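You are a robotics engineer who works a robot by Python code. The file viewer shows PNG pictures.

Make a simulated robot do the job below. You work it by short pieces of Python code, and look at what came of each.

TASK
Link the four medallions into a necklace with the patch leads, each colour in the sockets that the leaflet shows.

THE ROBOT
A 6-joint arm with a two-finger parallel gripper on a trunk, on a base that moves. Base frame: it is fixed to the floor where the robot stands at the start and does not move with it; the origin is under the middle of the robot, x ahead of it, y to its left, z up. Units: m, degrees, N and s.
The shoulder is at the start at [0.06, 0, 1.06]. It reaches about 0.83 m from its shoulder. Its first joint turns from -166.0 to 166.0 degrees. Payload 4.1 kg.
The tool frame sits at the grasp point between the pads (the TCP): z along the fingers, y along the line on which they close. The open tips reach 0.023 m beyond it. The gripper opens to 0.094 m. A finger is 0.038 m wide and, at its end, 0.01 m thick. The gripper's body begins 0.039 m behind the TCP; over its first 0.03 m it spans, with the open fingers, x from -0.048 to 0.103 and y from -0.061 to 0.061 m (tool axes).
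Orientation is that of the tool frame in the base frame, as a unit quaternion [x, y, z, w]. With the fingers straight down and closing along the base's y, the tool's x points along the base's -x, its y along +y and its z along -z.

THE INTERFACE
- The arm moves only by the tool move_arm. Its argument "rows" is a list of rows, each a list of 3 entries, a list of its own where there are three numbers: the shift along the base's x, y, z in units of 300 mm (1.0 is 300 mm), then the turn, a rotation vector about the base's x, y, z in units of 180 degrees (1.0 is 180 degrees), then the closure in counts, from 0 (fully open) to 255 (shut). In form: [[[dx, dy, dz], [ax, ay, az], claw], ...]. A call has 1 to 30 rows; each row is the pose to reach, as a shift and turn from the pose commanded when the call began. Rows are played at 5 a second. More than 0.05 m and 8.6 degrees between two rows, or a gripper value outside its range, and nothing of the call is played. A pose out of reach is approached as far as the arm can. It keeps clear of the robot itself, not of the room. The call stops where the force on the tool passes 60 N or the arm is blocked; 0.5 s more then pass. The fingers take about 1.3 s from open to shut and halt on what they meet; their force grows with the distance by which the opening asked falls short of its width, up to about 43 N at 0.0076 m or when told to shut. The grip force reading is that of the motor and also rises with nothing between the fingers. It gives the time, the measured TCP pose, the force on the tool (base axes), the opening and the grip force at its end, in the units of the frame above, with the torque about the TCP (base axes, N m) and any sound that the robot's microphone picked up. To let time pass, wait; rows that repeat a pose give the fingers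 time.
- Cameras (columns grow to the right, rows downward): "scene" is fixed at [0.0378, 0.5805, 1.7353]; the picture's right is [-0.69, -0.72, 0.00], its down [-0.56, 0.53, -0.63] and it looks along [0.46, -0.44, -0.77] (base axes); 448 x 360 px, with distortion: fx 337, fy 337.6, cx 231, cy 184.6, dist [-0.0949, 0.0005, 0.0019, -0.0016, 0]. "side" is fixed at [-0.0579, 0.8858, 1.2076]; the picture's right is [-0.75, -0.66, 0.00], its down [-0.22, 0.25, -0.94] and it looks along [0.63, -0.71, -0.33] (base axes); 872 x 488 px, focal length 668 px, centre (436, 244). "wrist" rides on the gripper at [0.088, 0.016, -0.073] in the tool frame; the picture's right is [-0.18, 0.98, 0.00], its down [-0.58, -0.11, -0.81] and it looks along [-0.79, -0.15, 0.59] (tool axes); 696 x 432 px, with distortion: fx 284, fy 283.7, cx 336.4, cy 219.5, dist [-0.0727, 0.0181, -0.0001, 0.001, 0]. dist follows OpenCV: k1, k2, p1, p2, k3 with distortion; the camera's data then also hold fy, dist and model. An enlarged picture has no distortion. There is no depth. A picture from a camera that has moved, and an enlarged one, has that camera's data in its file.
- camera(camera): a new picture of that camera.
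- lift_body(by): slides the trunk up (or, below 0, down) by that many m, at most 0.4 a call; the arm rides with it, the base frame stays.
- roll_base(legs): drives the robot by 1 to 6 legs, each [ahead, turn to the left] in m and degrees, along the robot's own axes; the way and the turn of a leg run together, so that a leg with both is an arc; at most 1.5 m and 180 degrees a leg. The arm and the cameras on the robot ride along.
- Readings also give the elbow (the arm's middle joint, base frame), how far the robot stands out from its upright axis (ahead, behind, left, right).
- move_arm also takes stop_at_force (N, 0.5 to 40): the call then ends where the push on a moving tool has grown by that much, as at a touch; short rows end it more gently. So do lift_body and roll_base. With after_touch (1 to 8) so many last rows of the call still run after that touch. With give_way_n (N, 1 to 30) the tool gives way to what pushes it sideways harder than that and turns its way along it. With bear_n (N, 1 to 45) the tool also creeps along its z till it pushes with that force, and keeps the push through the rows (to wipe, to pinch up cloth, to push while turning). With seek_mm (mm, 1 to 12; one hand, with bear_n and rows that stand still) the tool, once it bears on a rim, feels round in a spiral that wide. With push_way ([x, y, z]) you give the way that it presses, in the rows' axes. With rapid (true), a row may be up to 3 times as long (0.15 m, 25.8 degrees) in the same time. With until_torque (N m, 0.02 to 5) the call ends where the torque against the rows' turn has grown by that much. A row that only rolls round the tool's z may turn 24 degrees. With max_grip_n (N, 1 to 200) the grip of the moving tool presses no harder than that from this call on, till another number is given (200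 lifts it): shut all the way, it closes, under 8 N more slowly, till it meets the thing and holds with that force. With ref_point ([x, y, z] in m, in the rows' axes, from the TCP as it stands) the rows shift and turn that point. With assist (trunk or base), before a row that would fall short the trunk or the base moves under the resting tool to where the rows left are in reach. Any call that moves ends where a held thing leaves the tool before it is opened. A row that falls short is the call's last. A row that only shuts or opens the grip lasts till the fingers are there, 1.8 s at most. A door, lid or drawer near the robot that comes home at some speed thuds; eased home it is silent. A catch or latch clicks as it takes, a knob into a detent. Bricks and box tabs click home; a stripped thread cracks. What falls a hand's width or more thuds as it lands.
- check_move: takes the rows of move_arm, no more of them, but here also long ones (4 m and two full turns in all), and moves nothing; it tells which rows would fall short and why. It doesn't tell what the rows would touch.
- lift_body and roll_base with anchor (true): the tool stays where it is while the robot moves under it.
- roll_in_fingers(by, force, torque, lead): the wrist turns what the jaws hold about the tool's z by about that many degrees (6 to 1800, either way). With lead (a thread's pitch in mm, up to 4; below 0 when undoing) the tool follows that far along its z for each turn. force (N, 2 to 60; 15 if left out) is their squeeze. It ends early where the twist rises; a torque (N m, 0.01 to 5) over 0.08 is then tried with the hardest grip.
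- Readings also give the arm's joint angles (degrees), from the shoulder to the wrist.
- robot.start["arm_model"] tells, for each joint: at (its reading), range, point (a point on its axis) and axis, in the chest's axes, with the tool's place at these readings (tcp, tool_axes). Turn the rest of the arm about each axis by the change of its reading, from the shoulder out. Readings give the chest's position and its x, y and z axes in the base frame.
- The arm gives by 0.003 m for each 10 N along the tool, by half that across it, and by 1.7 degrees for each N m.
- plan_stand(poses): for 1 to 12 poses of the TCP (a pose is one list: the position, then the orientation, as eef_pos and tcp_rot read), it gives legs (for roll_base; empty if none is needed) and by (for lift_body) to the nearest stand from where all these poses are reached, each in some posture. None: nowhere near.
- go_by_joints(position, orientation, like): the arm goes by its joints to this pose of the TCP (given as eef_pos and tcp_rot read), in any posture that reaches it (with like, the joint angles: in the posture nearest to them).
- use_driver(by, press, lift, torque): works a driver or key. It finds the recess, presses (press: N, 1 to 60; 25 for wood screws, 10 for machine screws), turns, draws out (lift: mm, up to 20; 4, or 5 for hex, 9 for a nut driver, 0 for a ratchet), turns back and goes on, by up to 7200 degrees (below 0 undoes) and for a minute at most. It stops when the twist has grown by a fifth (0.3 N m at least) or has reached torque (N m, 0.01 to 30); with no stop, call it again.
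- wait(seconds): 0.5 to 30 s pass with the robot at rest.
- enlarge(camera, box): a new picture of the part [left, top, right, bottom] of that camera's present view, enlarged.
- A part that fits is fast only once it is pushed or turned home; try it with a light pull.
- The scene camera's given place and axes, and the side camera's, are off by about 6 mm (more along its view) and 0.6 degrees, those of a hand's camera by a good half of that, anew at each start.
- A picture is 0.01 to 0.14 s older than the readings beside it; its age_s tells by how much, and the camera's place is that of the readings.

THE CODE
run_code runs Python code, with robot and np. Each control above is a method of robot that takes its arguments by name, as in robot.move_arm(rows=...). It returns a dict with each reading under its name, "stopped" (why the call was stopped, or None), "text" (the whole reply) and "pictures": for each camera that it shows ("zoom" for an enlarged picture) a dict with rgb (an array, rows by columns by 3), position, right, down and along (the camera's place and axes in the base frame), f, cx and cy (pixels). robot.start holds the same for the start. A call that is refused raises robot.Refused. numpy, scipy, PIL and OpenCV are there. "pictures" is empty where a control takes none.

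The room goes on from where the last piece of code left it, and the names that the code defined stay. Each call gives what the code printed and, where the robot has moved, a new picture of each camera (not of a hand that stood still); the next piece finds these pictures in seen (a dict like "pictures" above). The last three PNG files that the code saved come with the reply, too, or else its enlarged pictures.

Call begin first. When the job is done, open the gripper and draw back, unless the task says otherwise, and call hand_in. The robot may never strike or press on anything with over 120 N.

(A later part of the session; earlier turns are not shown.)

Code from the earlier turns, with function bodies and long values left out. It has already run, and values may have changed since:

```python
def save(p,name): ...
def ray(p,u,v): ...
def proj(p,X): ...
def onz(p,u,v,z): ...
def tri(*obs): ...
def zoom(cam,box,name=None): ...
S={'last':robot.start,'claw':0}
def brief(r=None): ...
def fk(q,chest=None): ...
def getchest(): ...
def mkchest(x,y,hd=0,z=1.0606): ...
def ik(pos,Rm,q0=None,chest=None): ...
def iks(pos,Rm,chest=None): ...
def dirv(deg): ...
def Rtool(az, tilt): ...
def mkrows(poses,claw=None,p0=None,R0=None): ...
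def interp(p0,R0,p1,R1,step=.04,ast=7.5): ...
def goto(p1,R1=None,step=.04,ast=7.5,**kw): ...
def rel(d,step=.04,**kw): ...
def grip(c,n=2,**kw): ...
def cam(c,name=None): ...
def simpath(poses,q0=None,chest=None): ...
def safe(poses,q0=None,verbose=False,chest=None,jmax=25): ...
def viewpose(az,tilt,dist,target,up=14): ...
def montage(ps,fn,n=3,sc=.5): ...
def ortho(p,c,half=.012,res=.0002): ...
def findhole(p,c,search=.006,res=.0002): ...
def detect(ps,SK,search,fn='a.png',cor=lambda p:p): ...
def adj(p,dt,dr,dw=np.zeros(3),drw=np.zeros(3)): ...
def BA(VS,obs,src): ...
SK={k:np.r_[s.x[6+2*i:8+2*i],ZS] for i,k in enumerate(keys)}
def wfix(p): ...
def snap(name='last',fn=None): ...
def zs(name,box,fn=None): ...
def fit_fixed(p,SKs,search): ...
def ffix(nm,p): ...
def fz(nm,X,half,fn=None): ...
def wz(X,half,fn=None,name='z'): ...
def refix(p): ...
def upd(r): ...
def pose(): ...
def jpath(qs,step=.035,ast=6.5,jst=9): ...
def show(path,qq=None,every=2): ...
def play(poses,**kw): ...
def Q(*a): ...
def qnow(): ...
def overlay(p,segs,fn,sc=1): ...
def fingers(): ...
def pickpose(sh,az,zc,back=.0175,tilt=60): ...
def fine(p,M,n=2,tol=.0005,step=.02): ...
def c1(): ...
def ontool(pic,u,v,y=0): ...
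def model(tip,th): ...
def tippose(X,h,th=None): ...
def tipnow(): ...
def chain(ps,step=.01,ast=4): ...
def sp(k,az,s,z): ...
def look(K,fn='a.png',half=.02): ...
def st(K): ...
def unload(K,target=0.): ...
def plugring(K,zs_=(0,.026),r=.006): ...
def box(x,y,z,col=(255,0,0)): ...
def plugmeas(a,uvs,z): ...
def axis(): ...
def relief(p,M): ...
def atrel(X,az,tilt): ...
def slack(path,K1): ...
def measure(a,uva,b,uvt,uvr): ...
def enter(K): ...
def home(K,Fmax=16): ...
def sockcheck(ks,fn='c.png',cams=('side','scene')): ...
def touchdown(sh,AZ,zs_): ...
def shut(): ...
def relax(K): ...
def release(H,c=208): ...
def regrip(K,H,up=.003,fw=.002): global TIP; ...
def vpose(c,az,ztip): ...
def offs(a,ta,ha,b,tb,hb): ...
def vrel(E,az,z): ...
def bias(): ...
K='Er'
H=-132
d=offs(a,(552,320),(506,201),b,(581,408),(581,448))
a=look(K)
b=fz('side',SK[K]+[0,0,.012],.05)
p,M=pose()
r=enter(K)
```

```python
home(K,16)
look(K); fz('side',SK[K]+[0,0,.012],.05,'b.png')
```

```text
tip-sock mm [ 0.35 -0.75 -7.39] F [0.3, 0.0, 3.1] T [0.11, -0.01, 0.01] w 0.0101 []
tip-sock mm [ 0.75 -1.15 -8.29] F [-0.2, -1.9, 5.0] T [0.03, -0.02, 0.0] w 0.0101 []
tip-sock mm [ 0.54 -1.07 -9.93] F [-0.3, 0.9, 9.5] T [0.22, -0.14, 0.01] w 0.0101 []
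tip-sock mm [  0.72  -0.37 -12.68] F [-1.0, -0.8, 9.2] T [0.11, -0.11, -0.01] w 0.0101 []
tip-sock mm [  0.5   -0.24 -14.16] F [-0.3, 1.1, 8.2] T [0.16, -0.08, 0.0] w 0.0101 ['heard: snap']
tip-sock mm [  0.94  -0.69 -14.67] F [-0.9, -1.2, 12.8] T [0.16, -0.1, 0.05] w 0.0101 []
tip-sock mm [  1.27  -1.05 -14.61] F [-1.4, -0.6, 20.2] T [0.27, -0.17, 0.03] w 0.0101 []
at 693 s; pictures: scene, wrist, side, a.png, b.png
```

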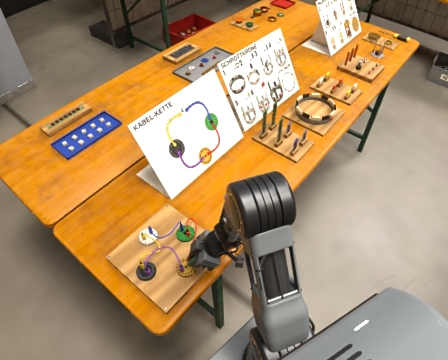

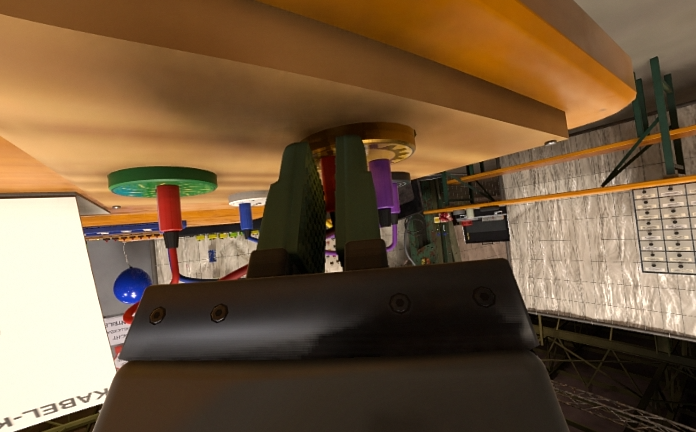

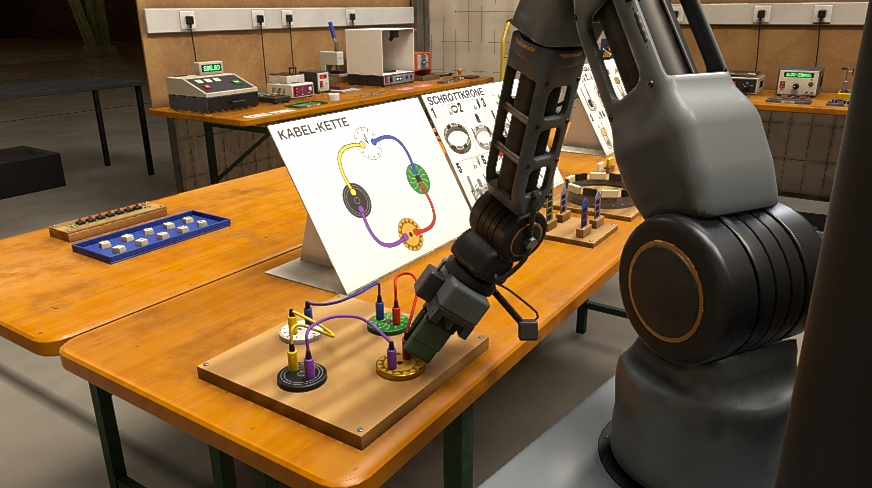

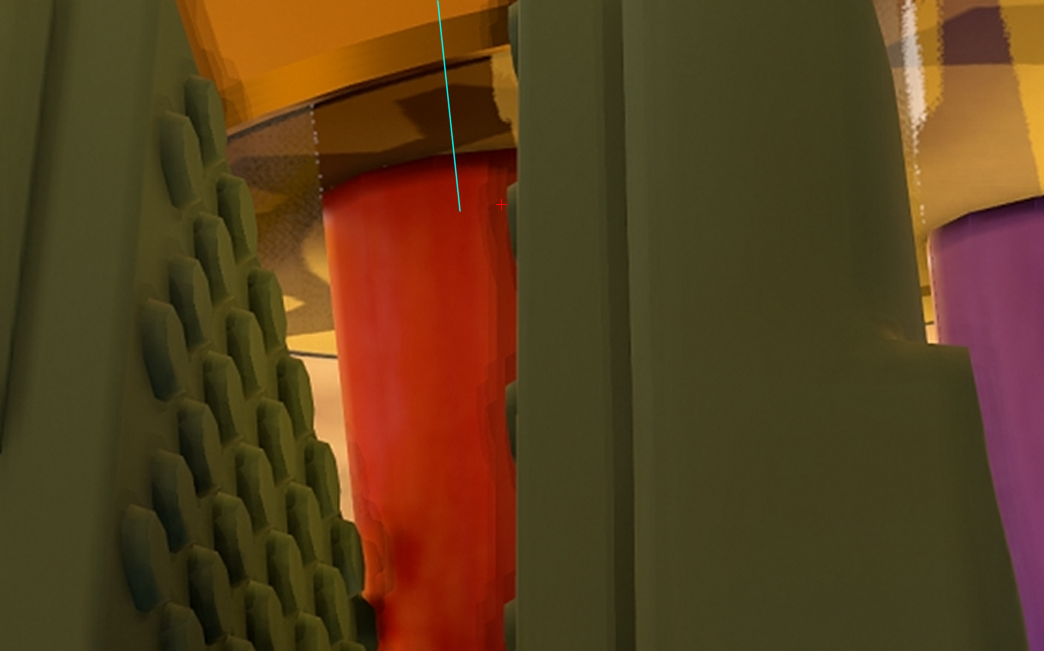

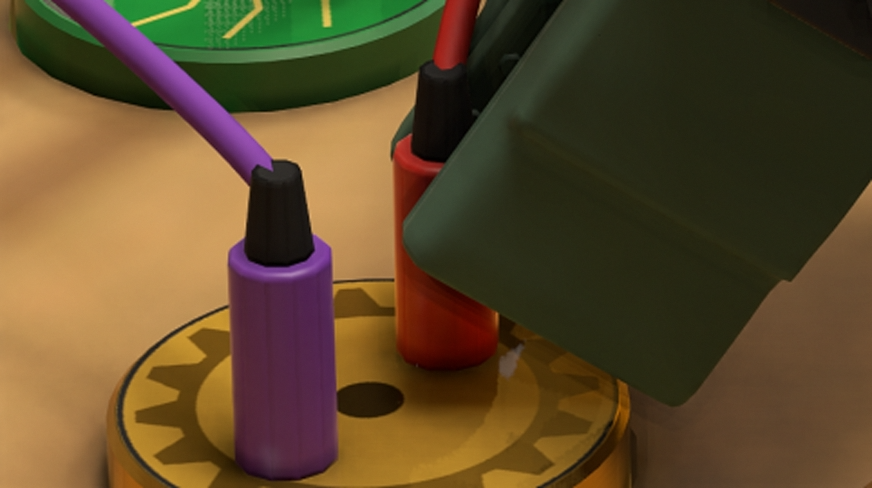

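```python
relax(K); grip(200,n=2); brief(S['last']) if 'last' in S else None
r=rel(.018*dirv(H)+np.array([0,0,.012]),step=.005); print(r['wrist_force'],r['stopped'])
r=rel(.012*dirv(H)+np.array([0,0,.02]),step=.008); print(r['wrist_force'],r['stopped'])
fz('side',SK[K]+[0.02,0,.03],.10,'b.png')
```

```text
tip-sock mm [  0.74  -0.39 -14.99] F [-2.5, -1.1, 8.1] T [0.09, -0.09, 0.01] w 0.0101 []
tip-sock mm [  0.94  -0.65 -14.68] F [0.1, 1.6, 2.5] T [0.09, -0.05, 0.0] w 0.0101 []
tip-sock mm [  0.89  -0.64 -14.63] F [-0.8, 0.4, 2.8] T [0.04, -0.08, -0.01] w 0.0101 []
tip-sock mm [  0.88  -0.87 -14.83] F [0.2, 0.5, -0.5] T [0.03, 0.01, 0.01] w 0.0101 []
t 696.1 pos [0.4517 0.3346 0.8233] F [-0.7, -0.1, 0.2] T [-0.01, 0.01, -0.02] w 0.02 gf 0.1 q [23.2, 26.3, 0.0, 134.8, 80.0, 32.9, -145.6] stop None
[-0.4, -0.6, 0.3] None
[0.7, -0.2, -0.2] None
at 699 s; pictures: scene, wrist, side, b.png
```

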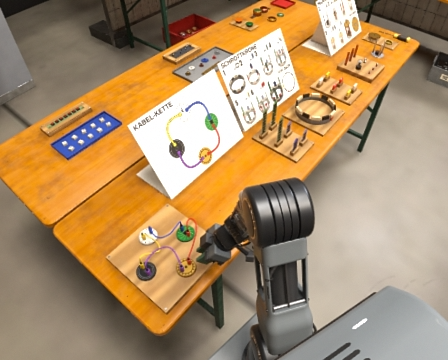

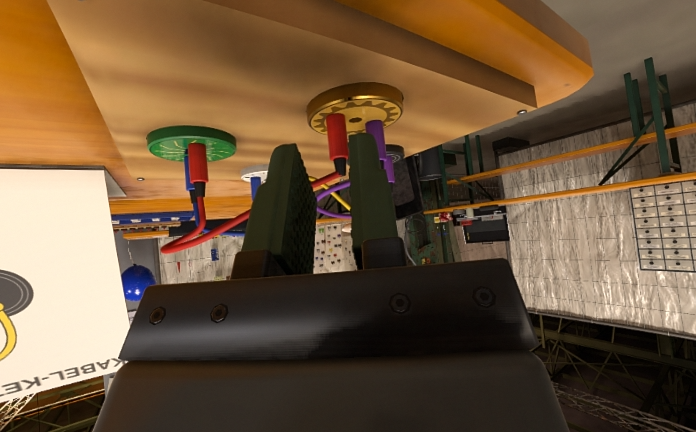

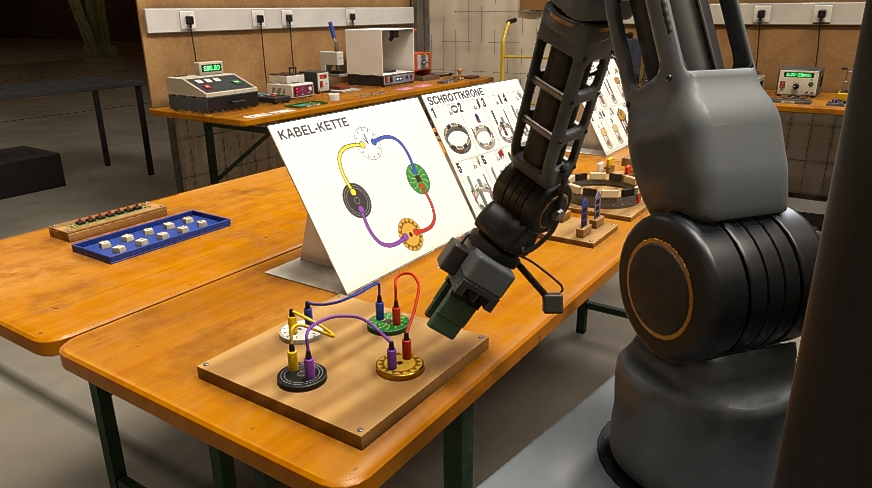

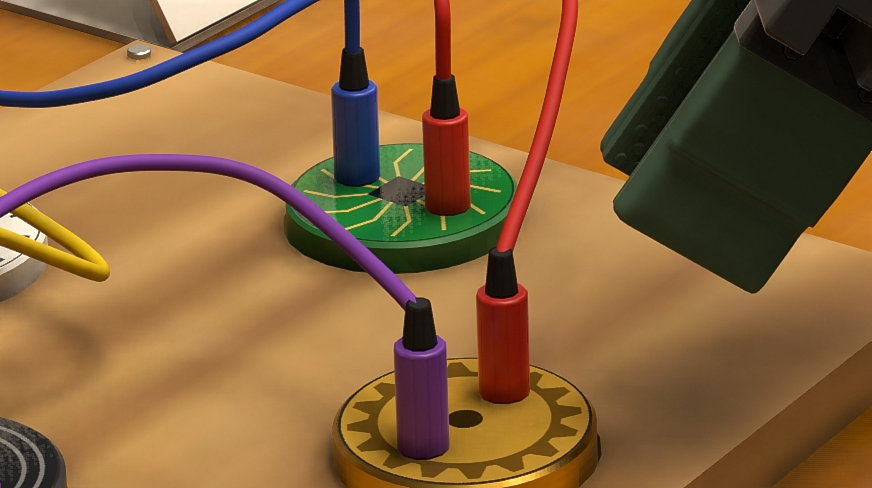

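```python
a=wz((SK['Er']+SK['Ep'])/2+[0,0,.01],.04,'c.png')
r=rel(.02*dirv(H)+np.array([0,0,.10]),step=.015); print(r['wrist_force'],r['stopped'])
path=chain([(np.array([.32,.36,1.05]),Rtool(180,0))],step=.03,ast=6)
print(safe(path))
```

```text
[-0.4, 0.1, 0.5] None
(True, array([  6.0005, -25.8545,   0.    , 135.9693,   0.0058,  69.8776,
        -6.1402]), np.float64(12.42270587960266))
at 700 s; pictures: scene, wrist, side, c.png
```

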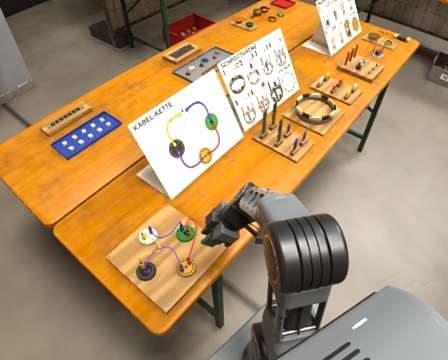

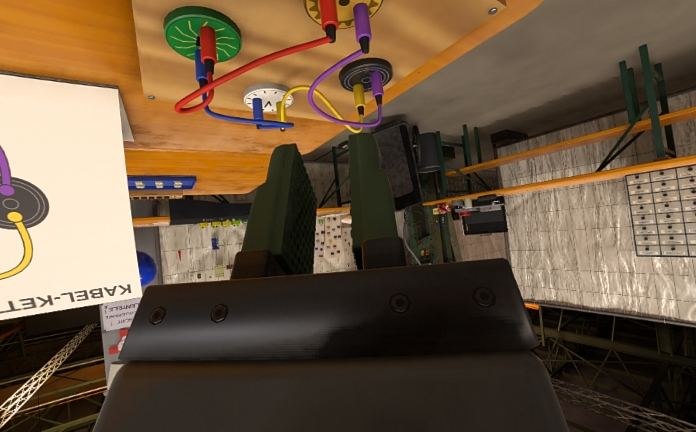

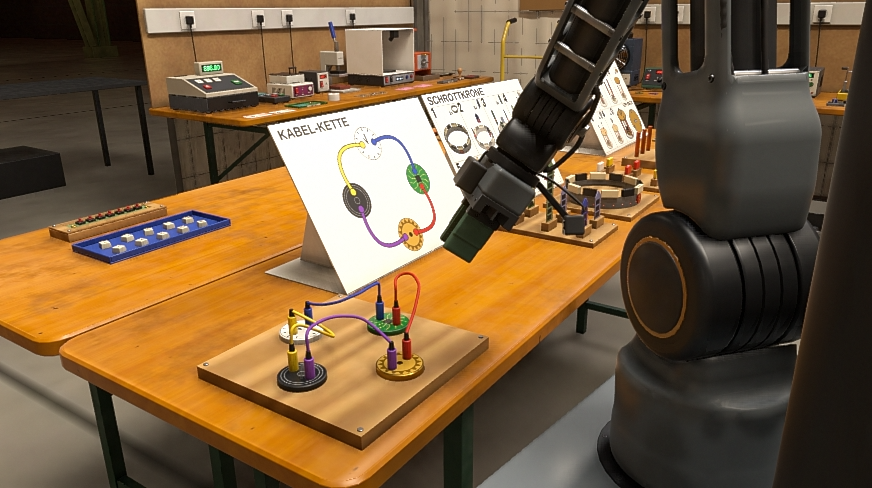

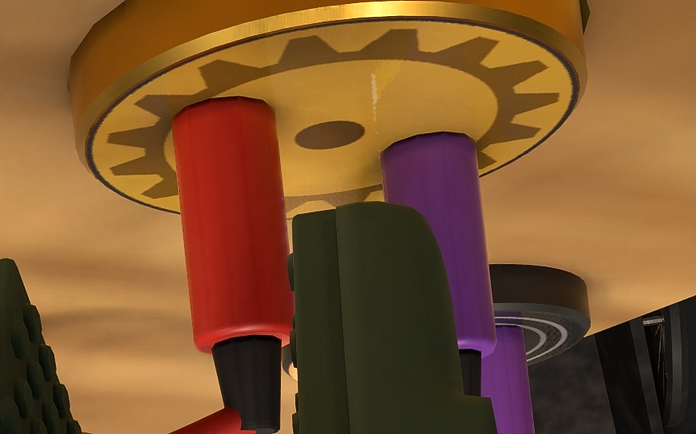

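```python
r=play(path); grip(0,n=2); brief(S['last'])
C=np.mean([SK[k] for k in SK],axis=0)
from PIL import Image
z=robot.enlarge(camera='side',box=[250,260,450,405])['pictures']['zoom']['rgb']; Image.fromarray(z).save('a.png')
z=robot.enlarge(camera='side',box=[270,100,480,270])['pictures']['zoom']['rgb']; Image.fromarray(z).save('b.png')
z=robot.enlarge(camera='scene',box=[115,205,220,295])['pictures']['zoom']['rgb']; Image.fromarray(z).save('c.png')
```

```text
t 704.3 pos [0.319  0.3607 1.0495] F [-0.9, 0.4, -0.2] T [0.01, -0.01, 0.03] w 0.0938 gf 0.1 q [5.9, -26.1, 0.0, 136.3, 0.0, 69.5, -6.1] stop None
at 704 s; pictures: scene, wrist, side, a.png, b.png, c.png
```

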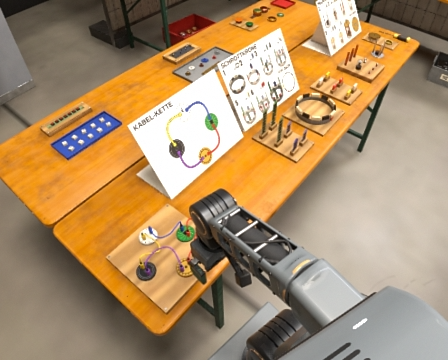

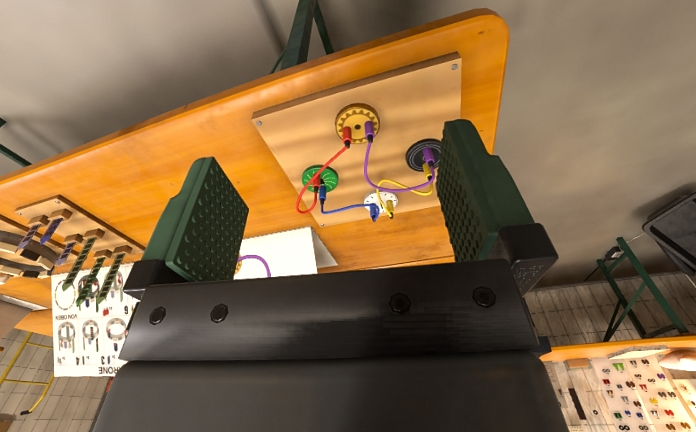

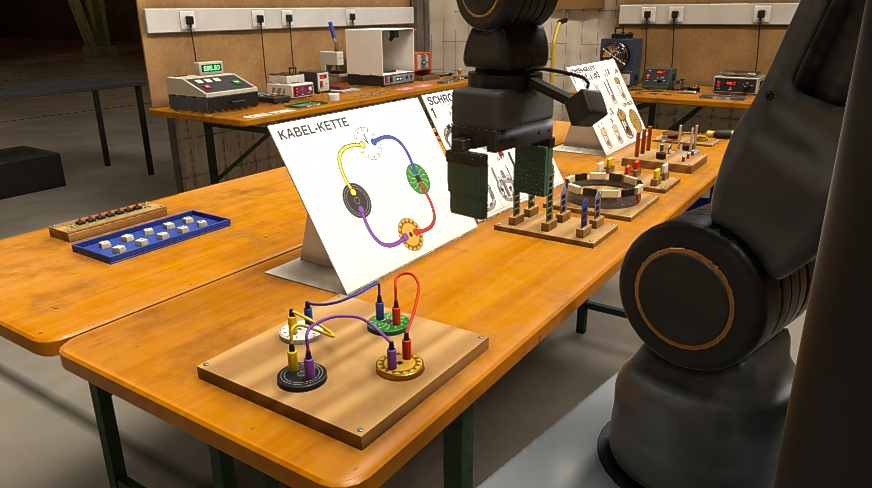

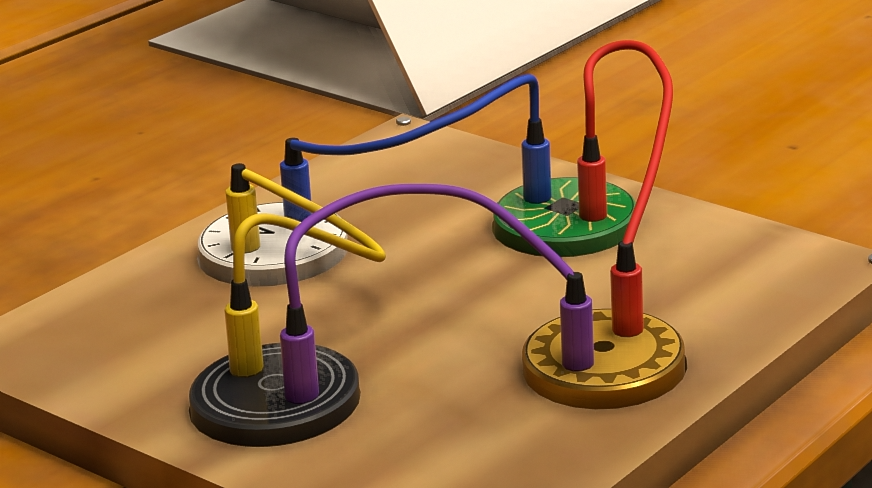

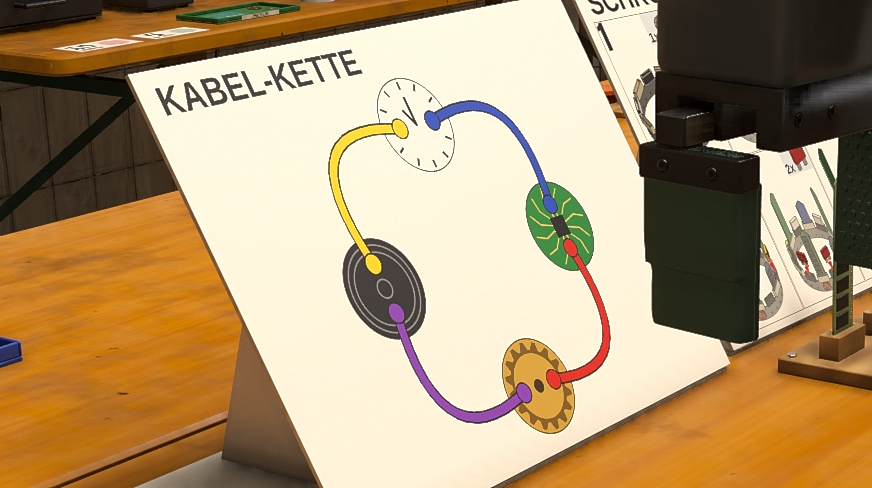

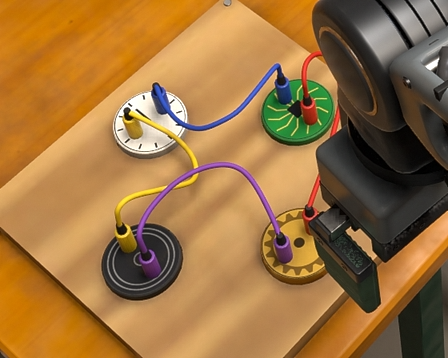

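```python
upd(robot.wait(seconds=5))
ims=[]
for b in ([272,298,328,346],[358,290,414,338],[274,342,330,392],[372,332,428,382]):
    z=robot.enlarge(camera='side',box=b)['pictures']['zoom']['rgb']; ims.append(np.array(Image.fromarray(z).resize((560,490))))
Image.fromarray(np.vstack([np.hstack(ims[:2]),np.hstack(ims[2:])])).save('a.png')
z=robot.enlarge(camera='wrist',box=[280,90,460,230])['pictures']['zoom']['rgb']; Image.fromarray(z[::-1,::-1]).save('b.png')
Image.fromarray(np.hstack([robot.start['pictures']['scene']['rgb'],robot.camera(camera='scene')['pictures']['scene']['rgb']])).resize((1344,540)).save('c.png')
```

```text
at 709 s; pictures: scene, wrist, side, a.png, b.png, c.png
```

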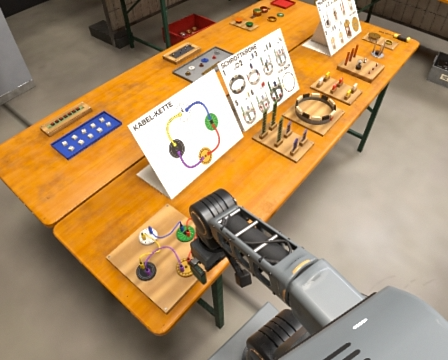

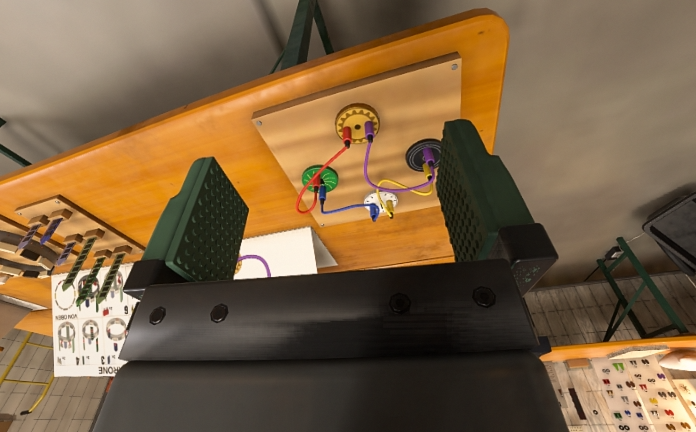

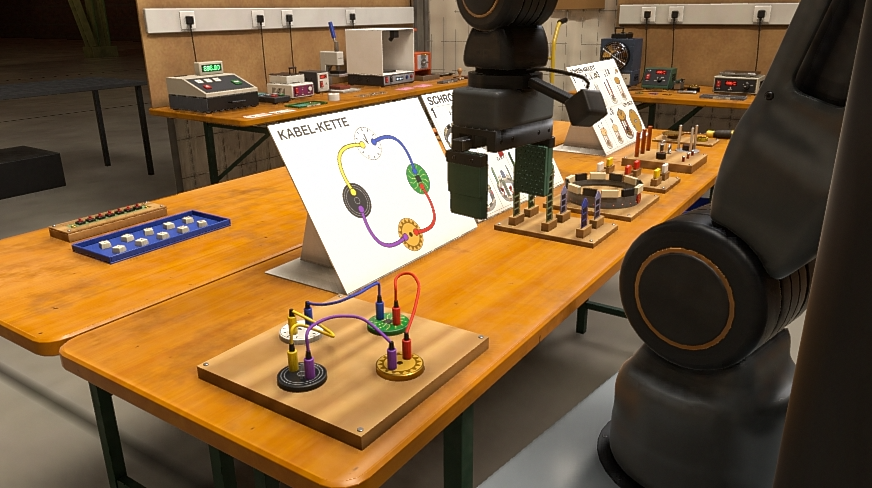

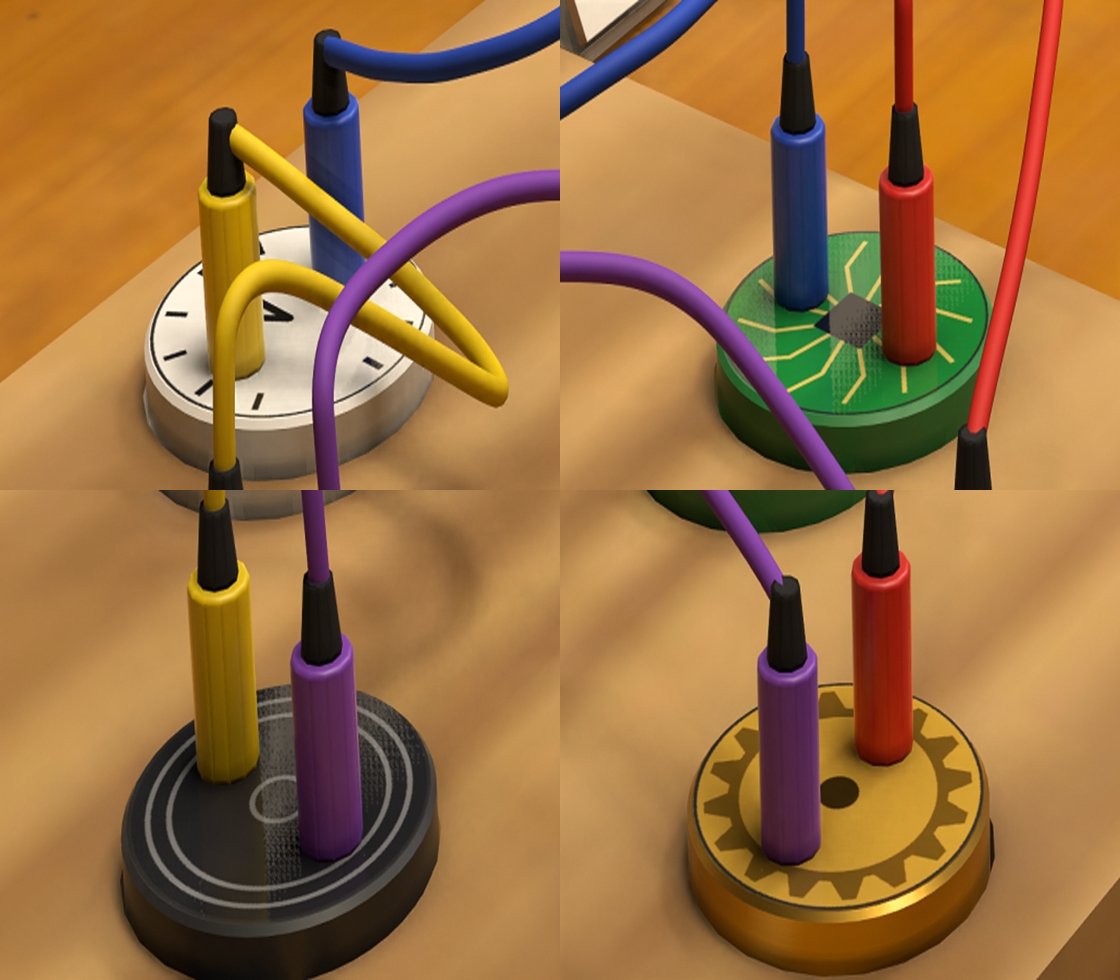

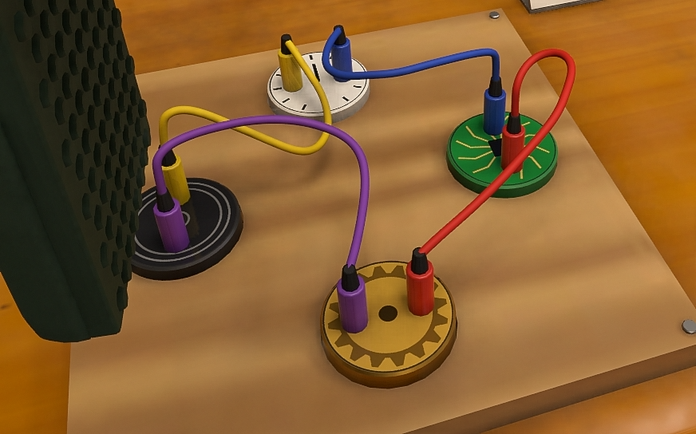

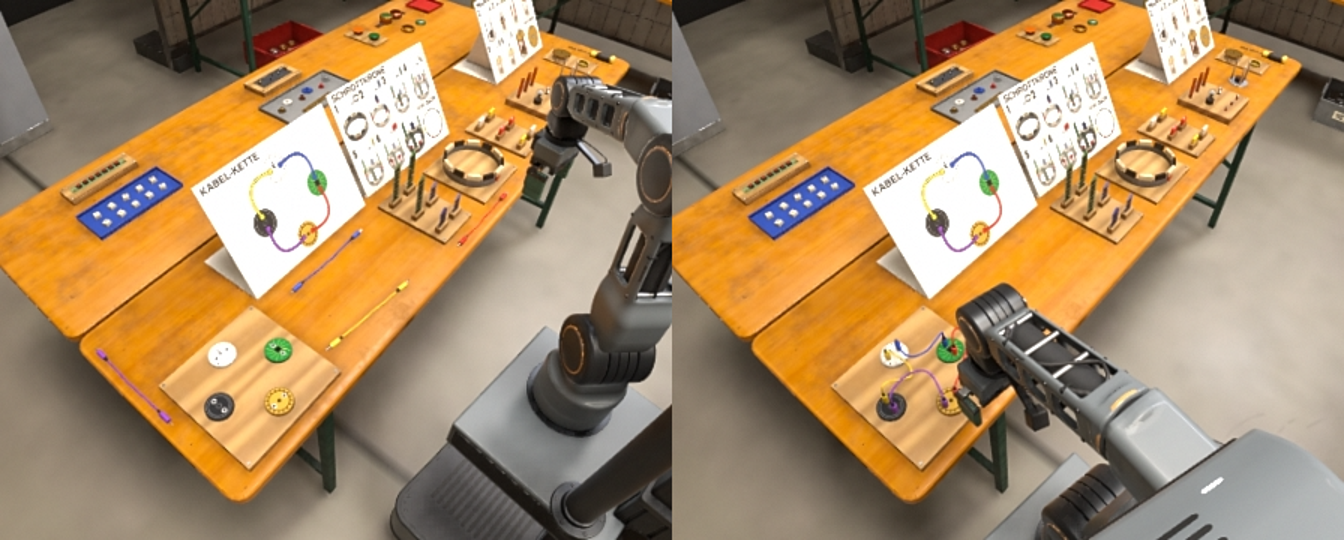

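Request:
hand_in()

```text
Handed in.
```

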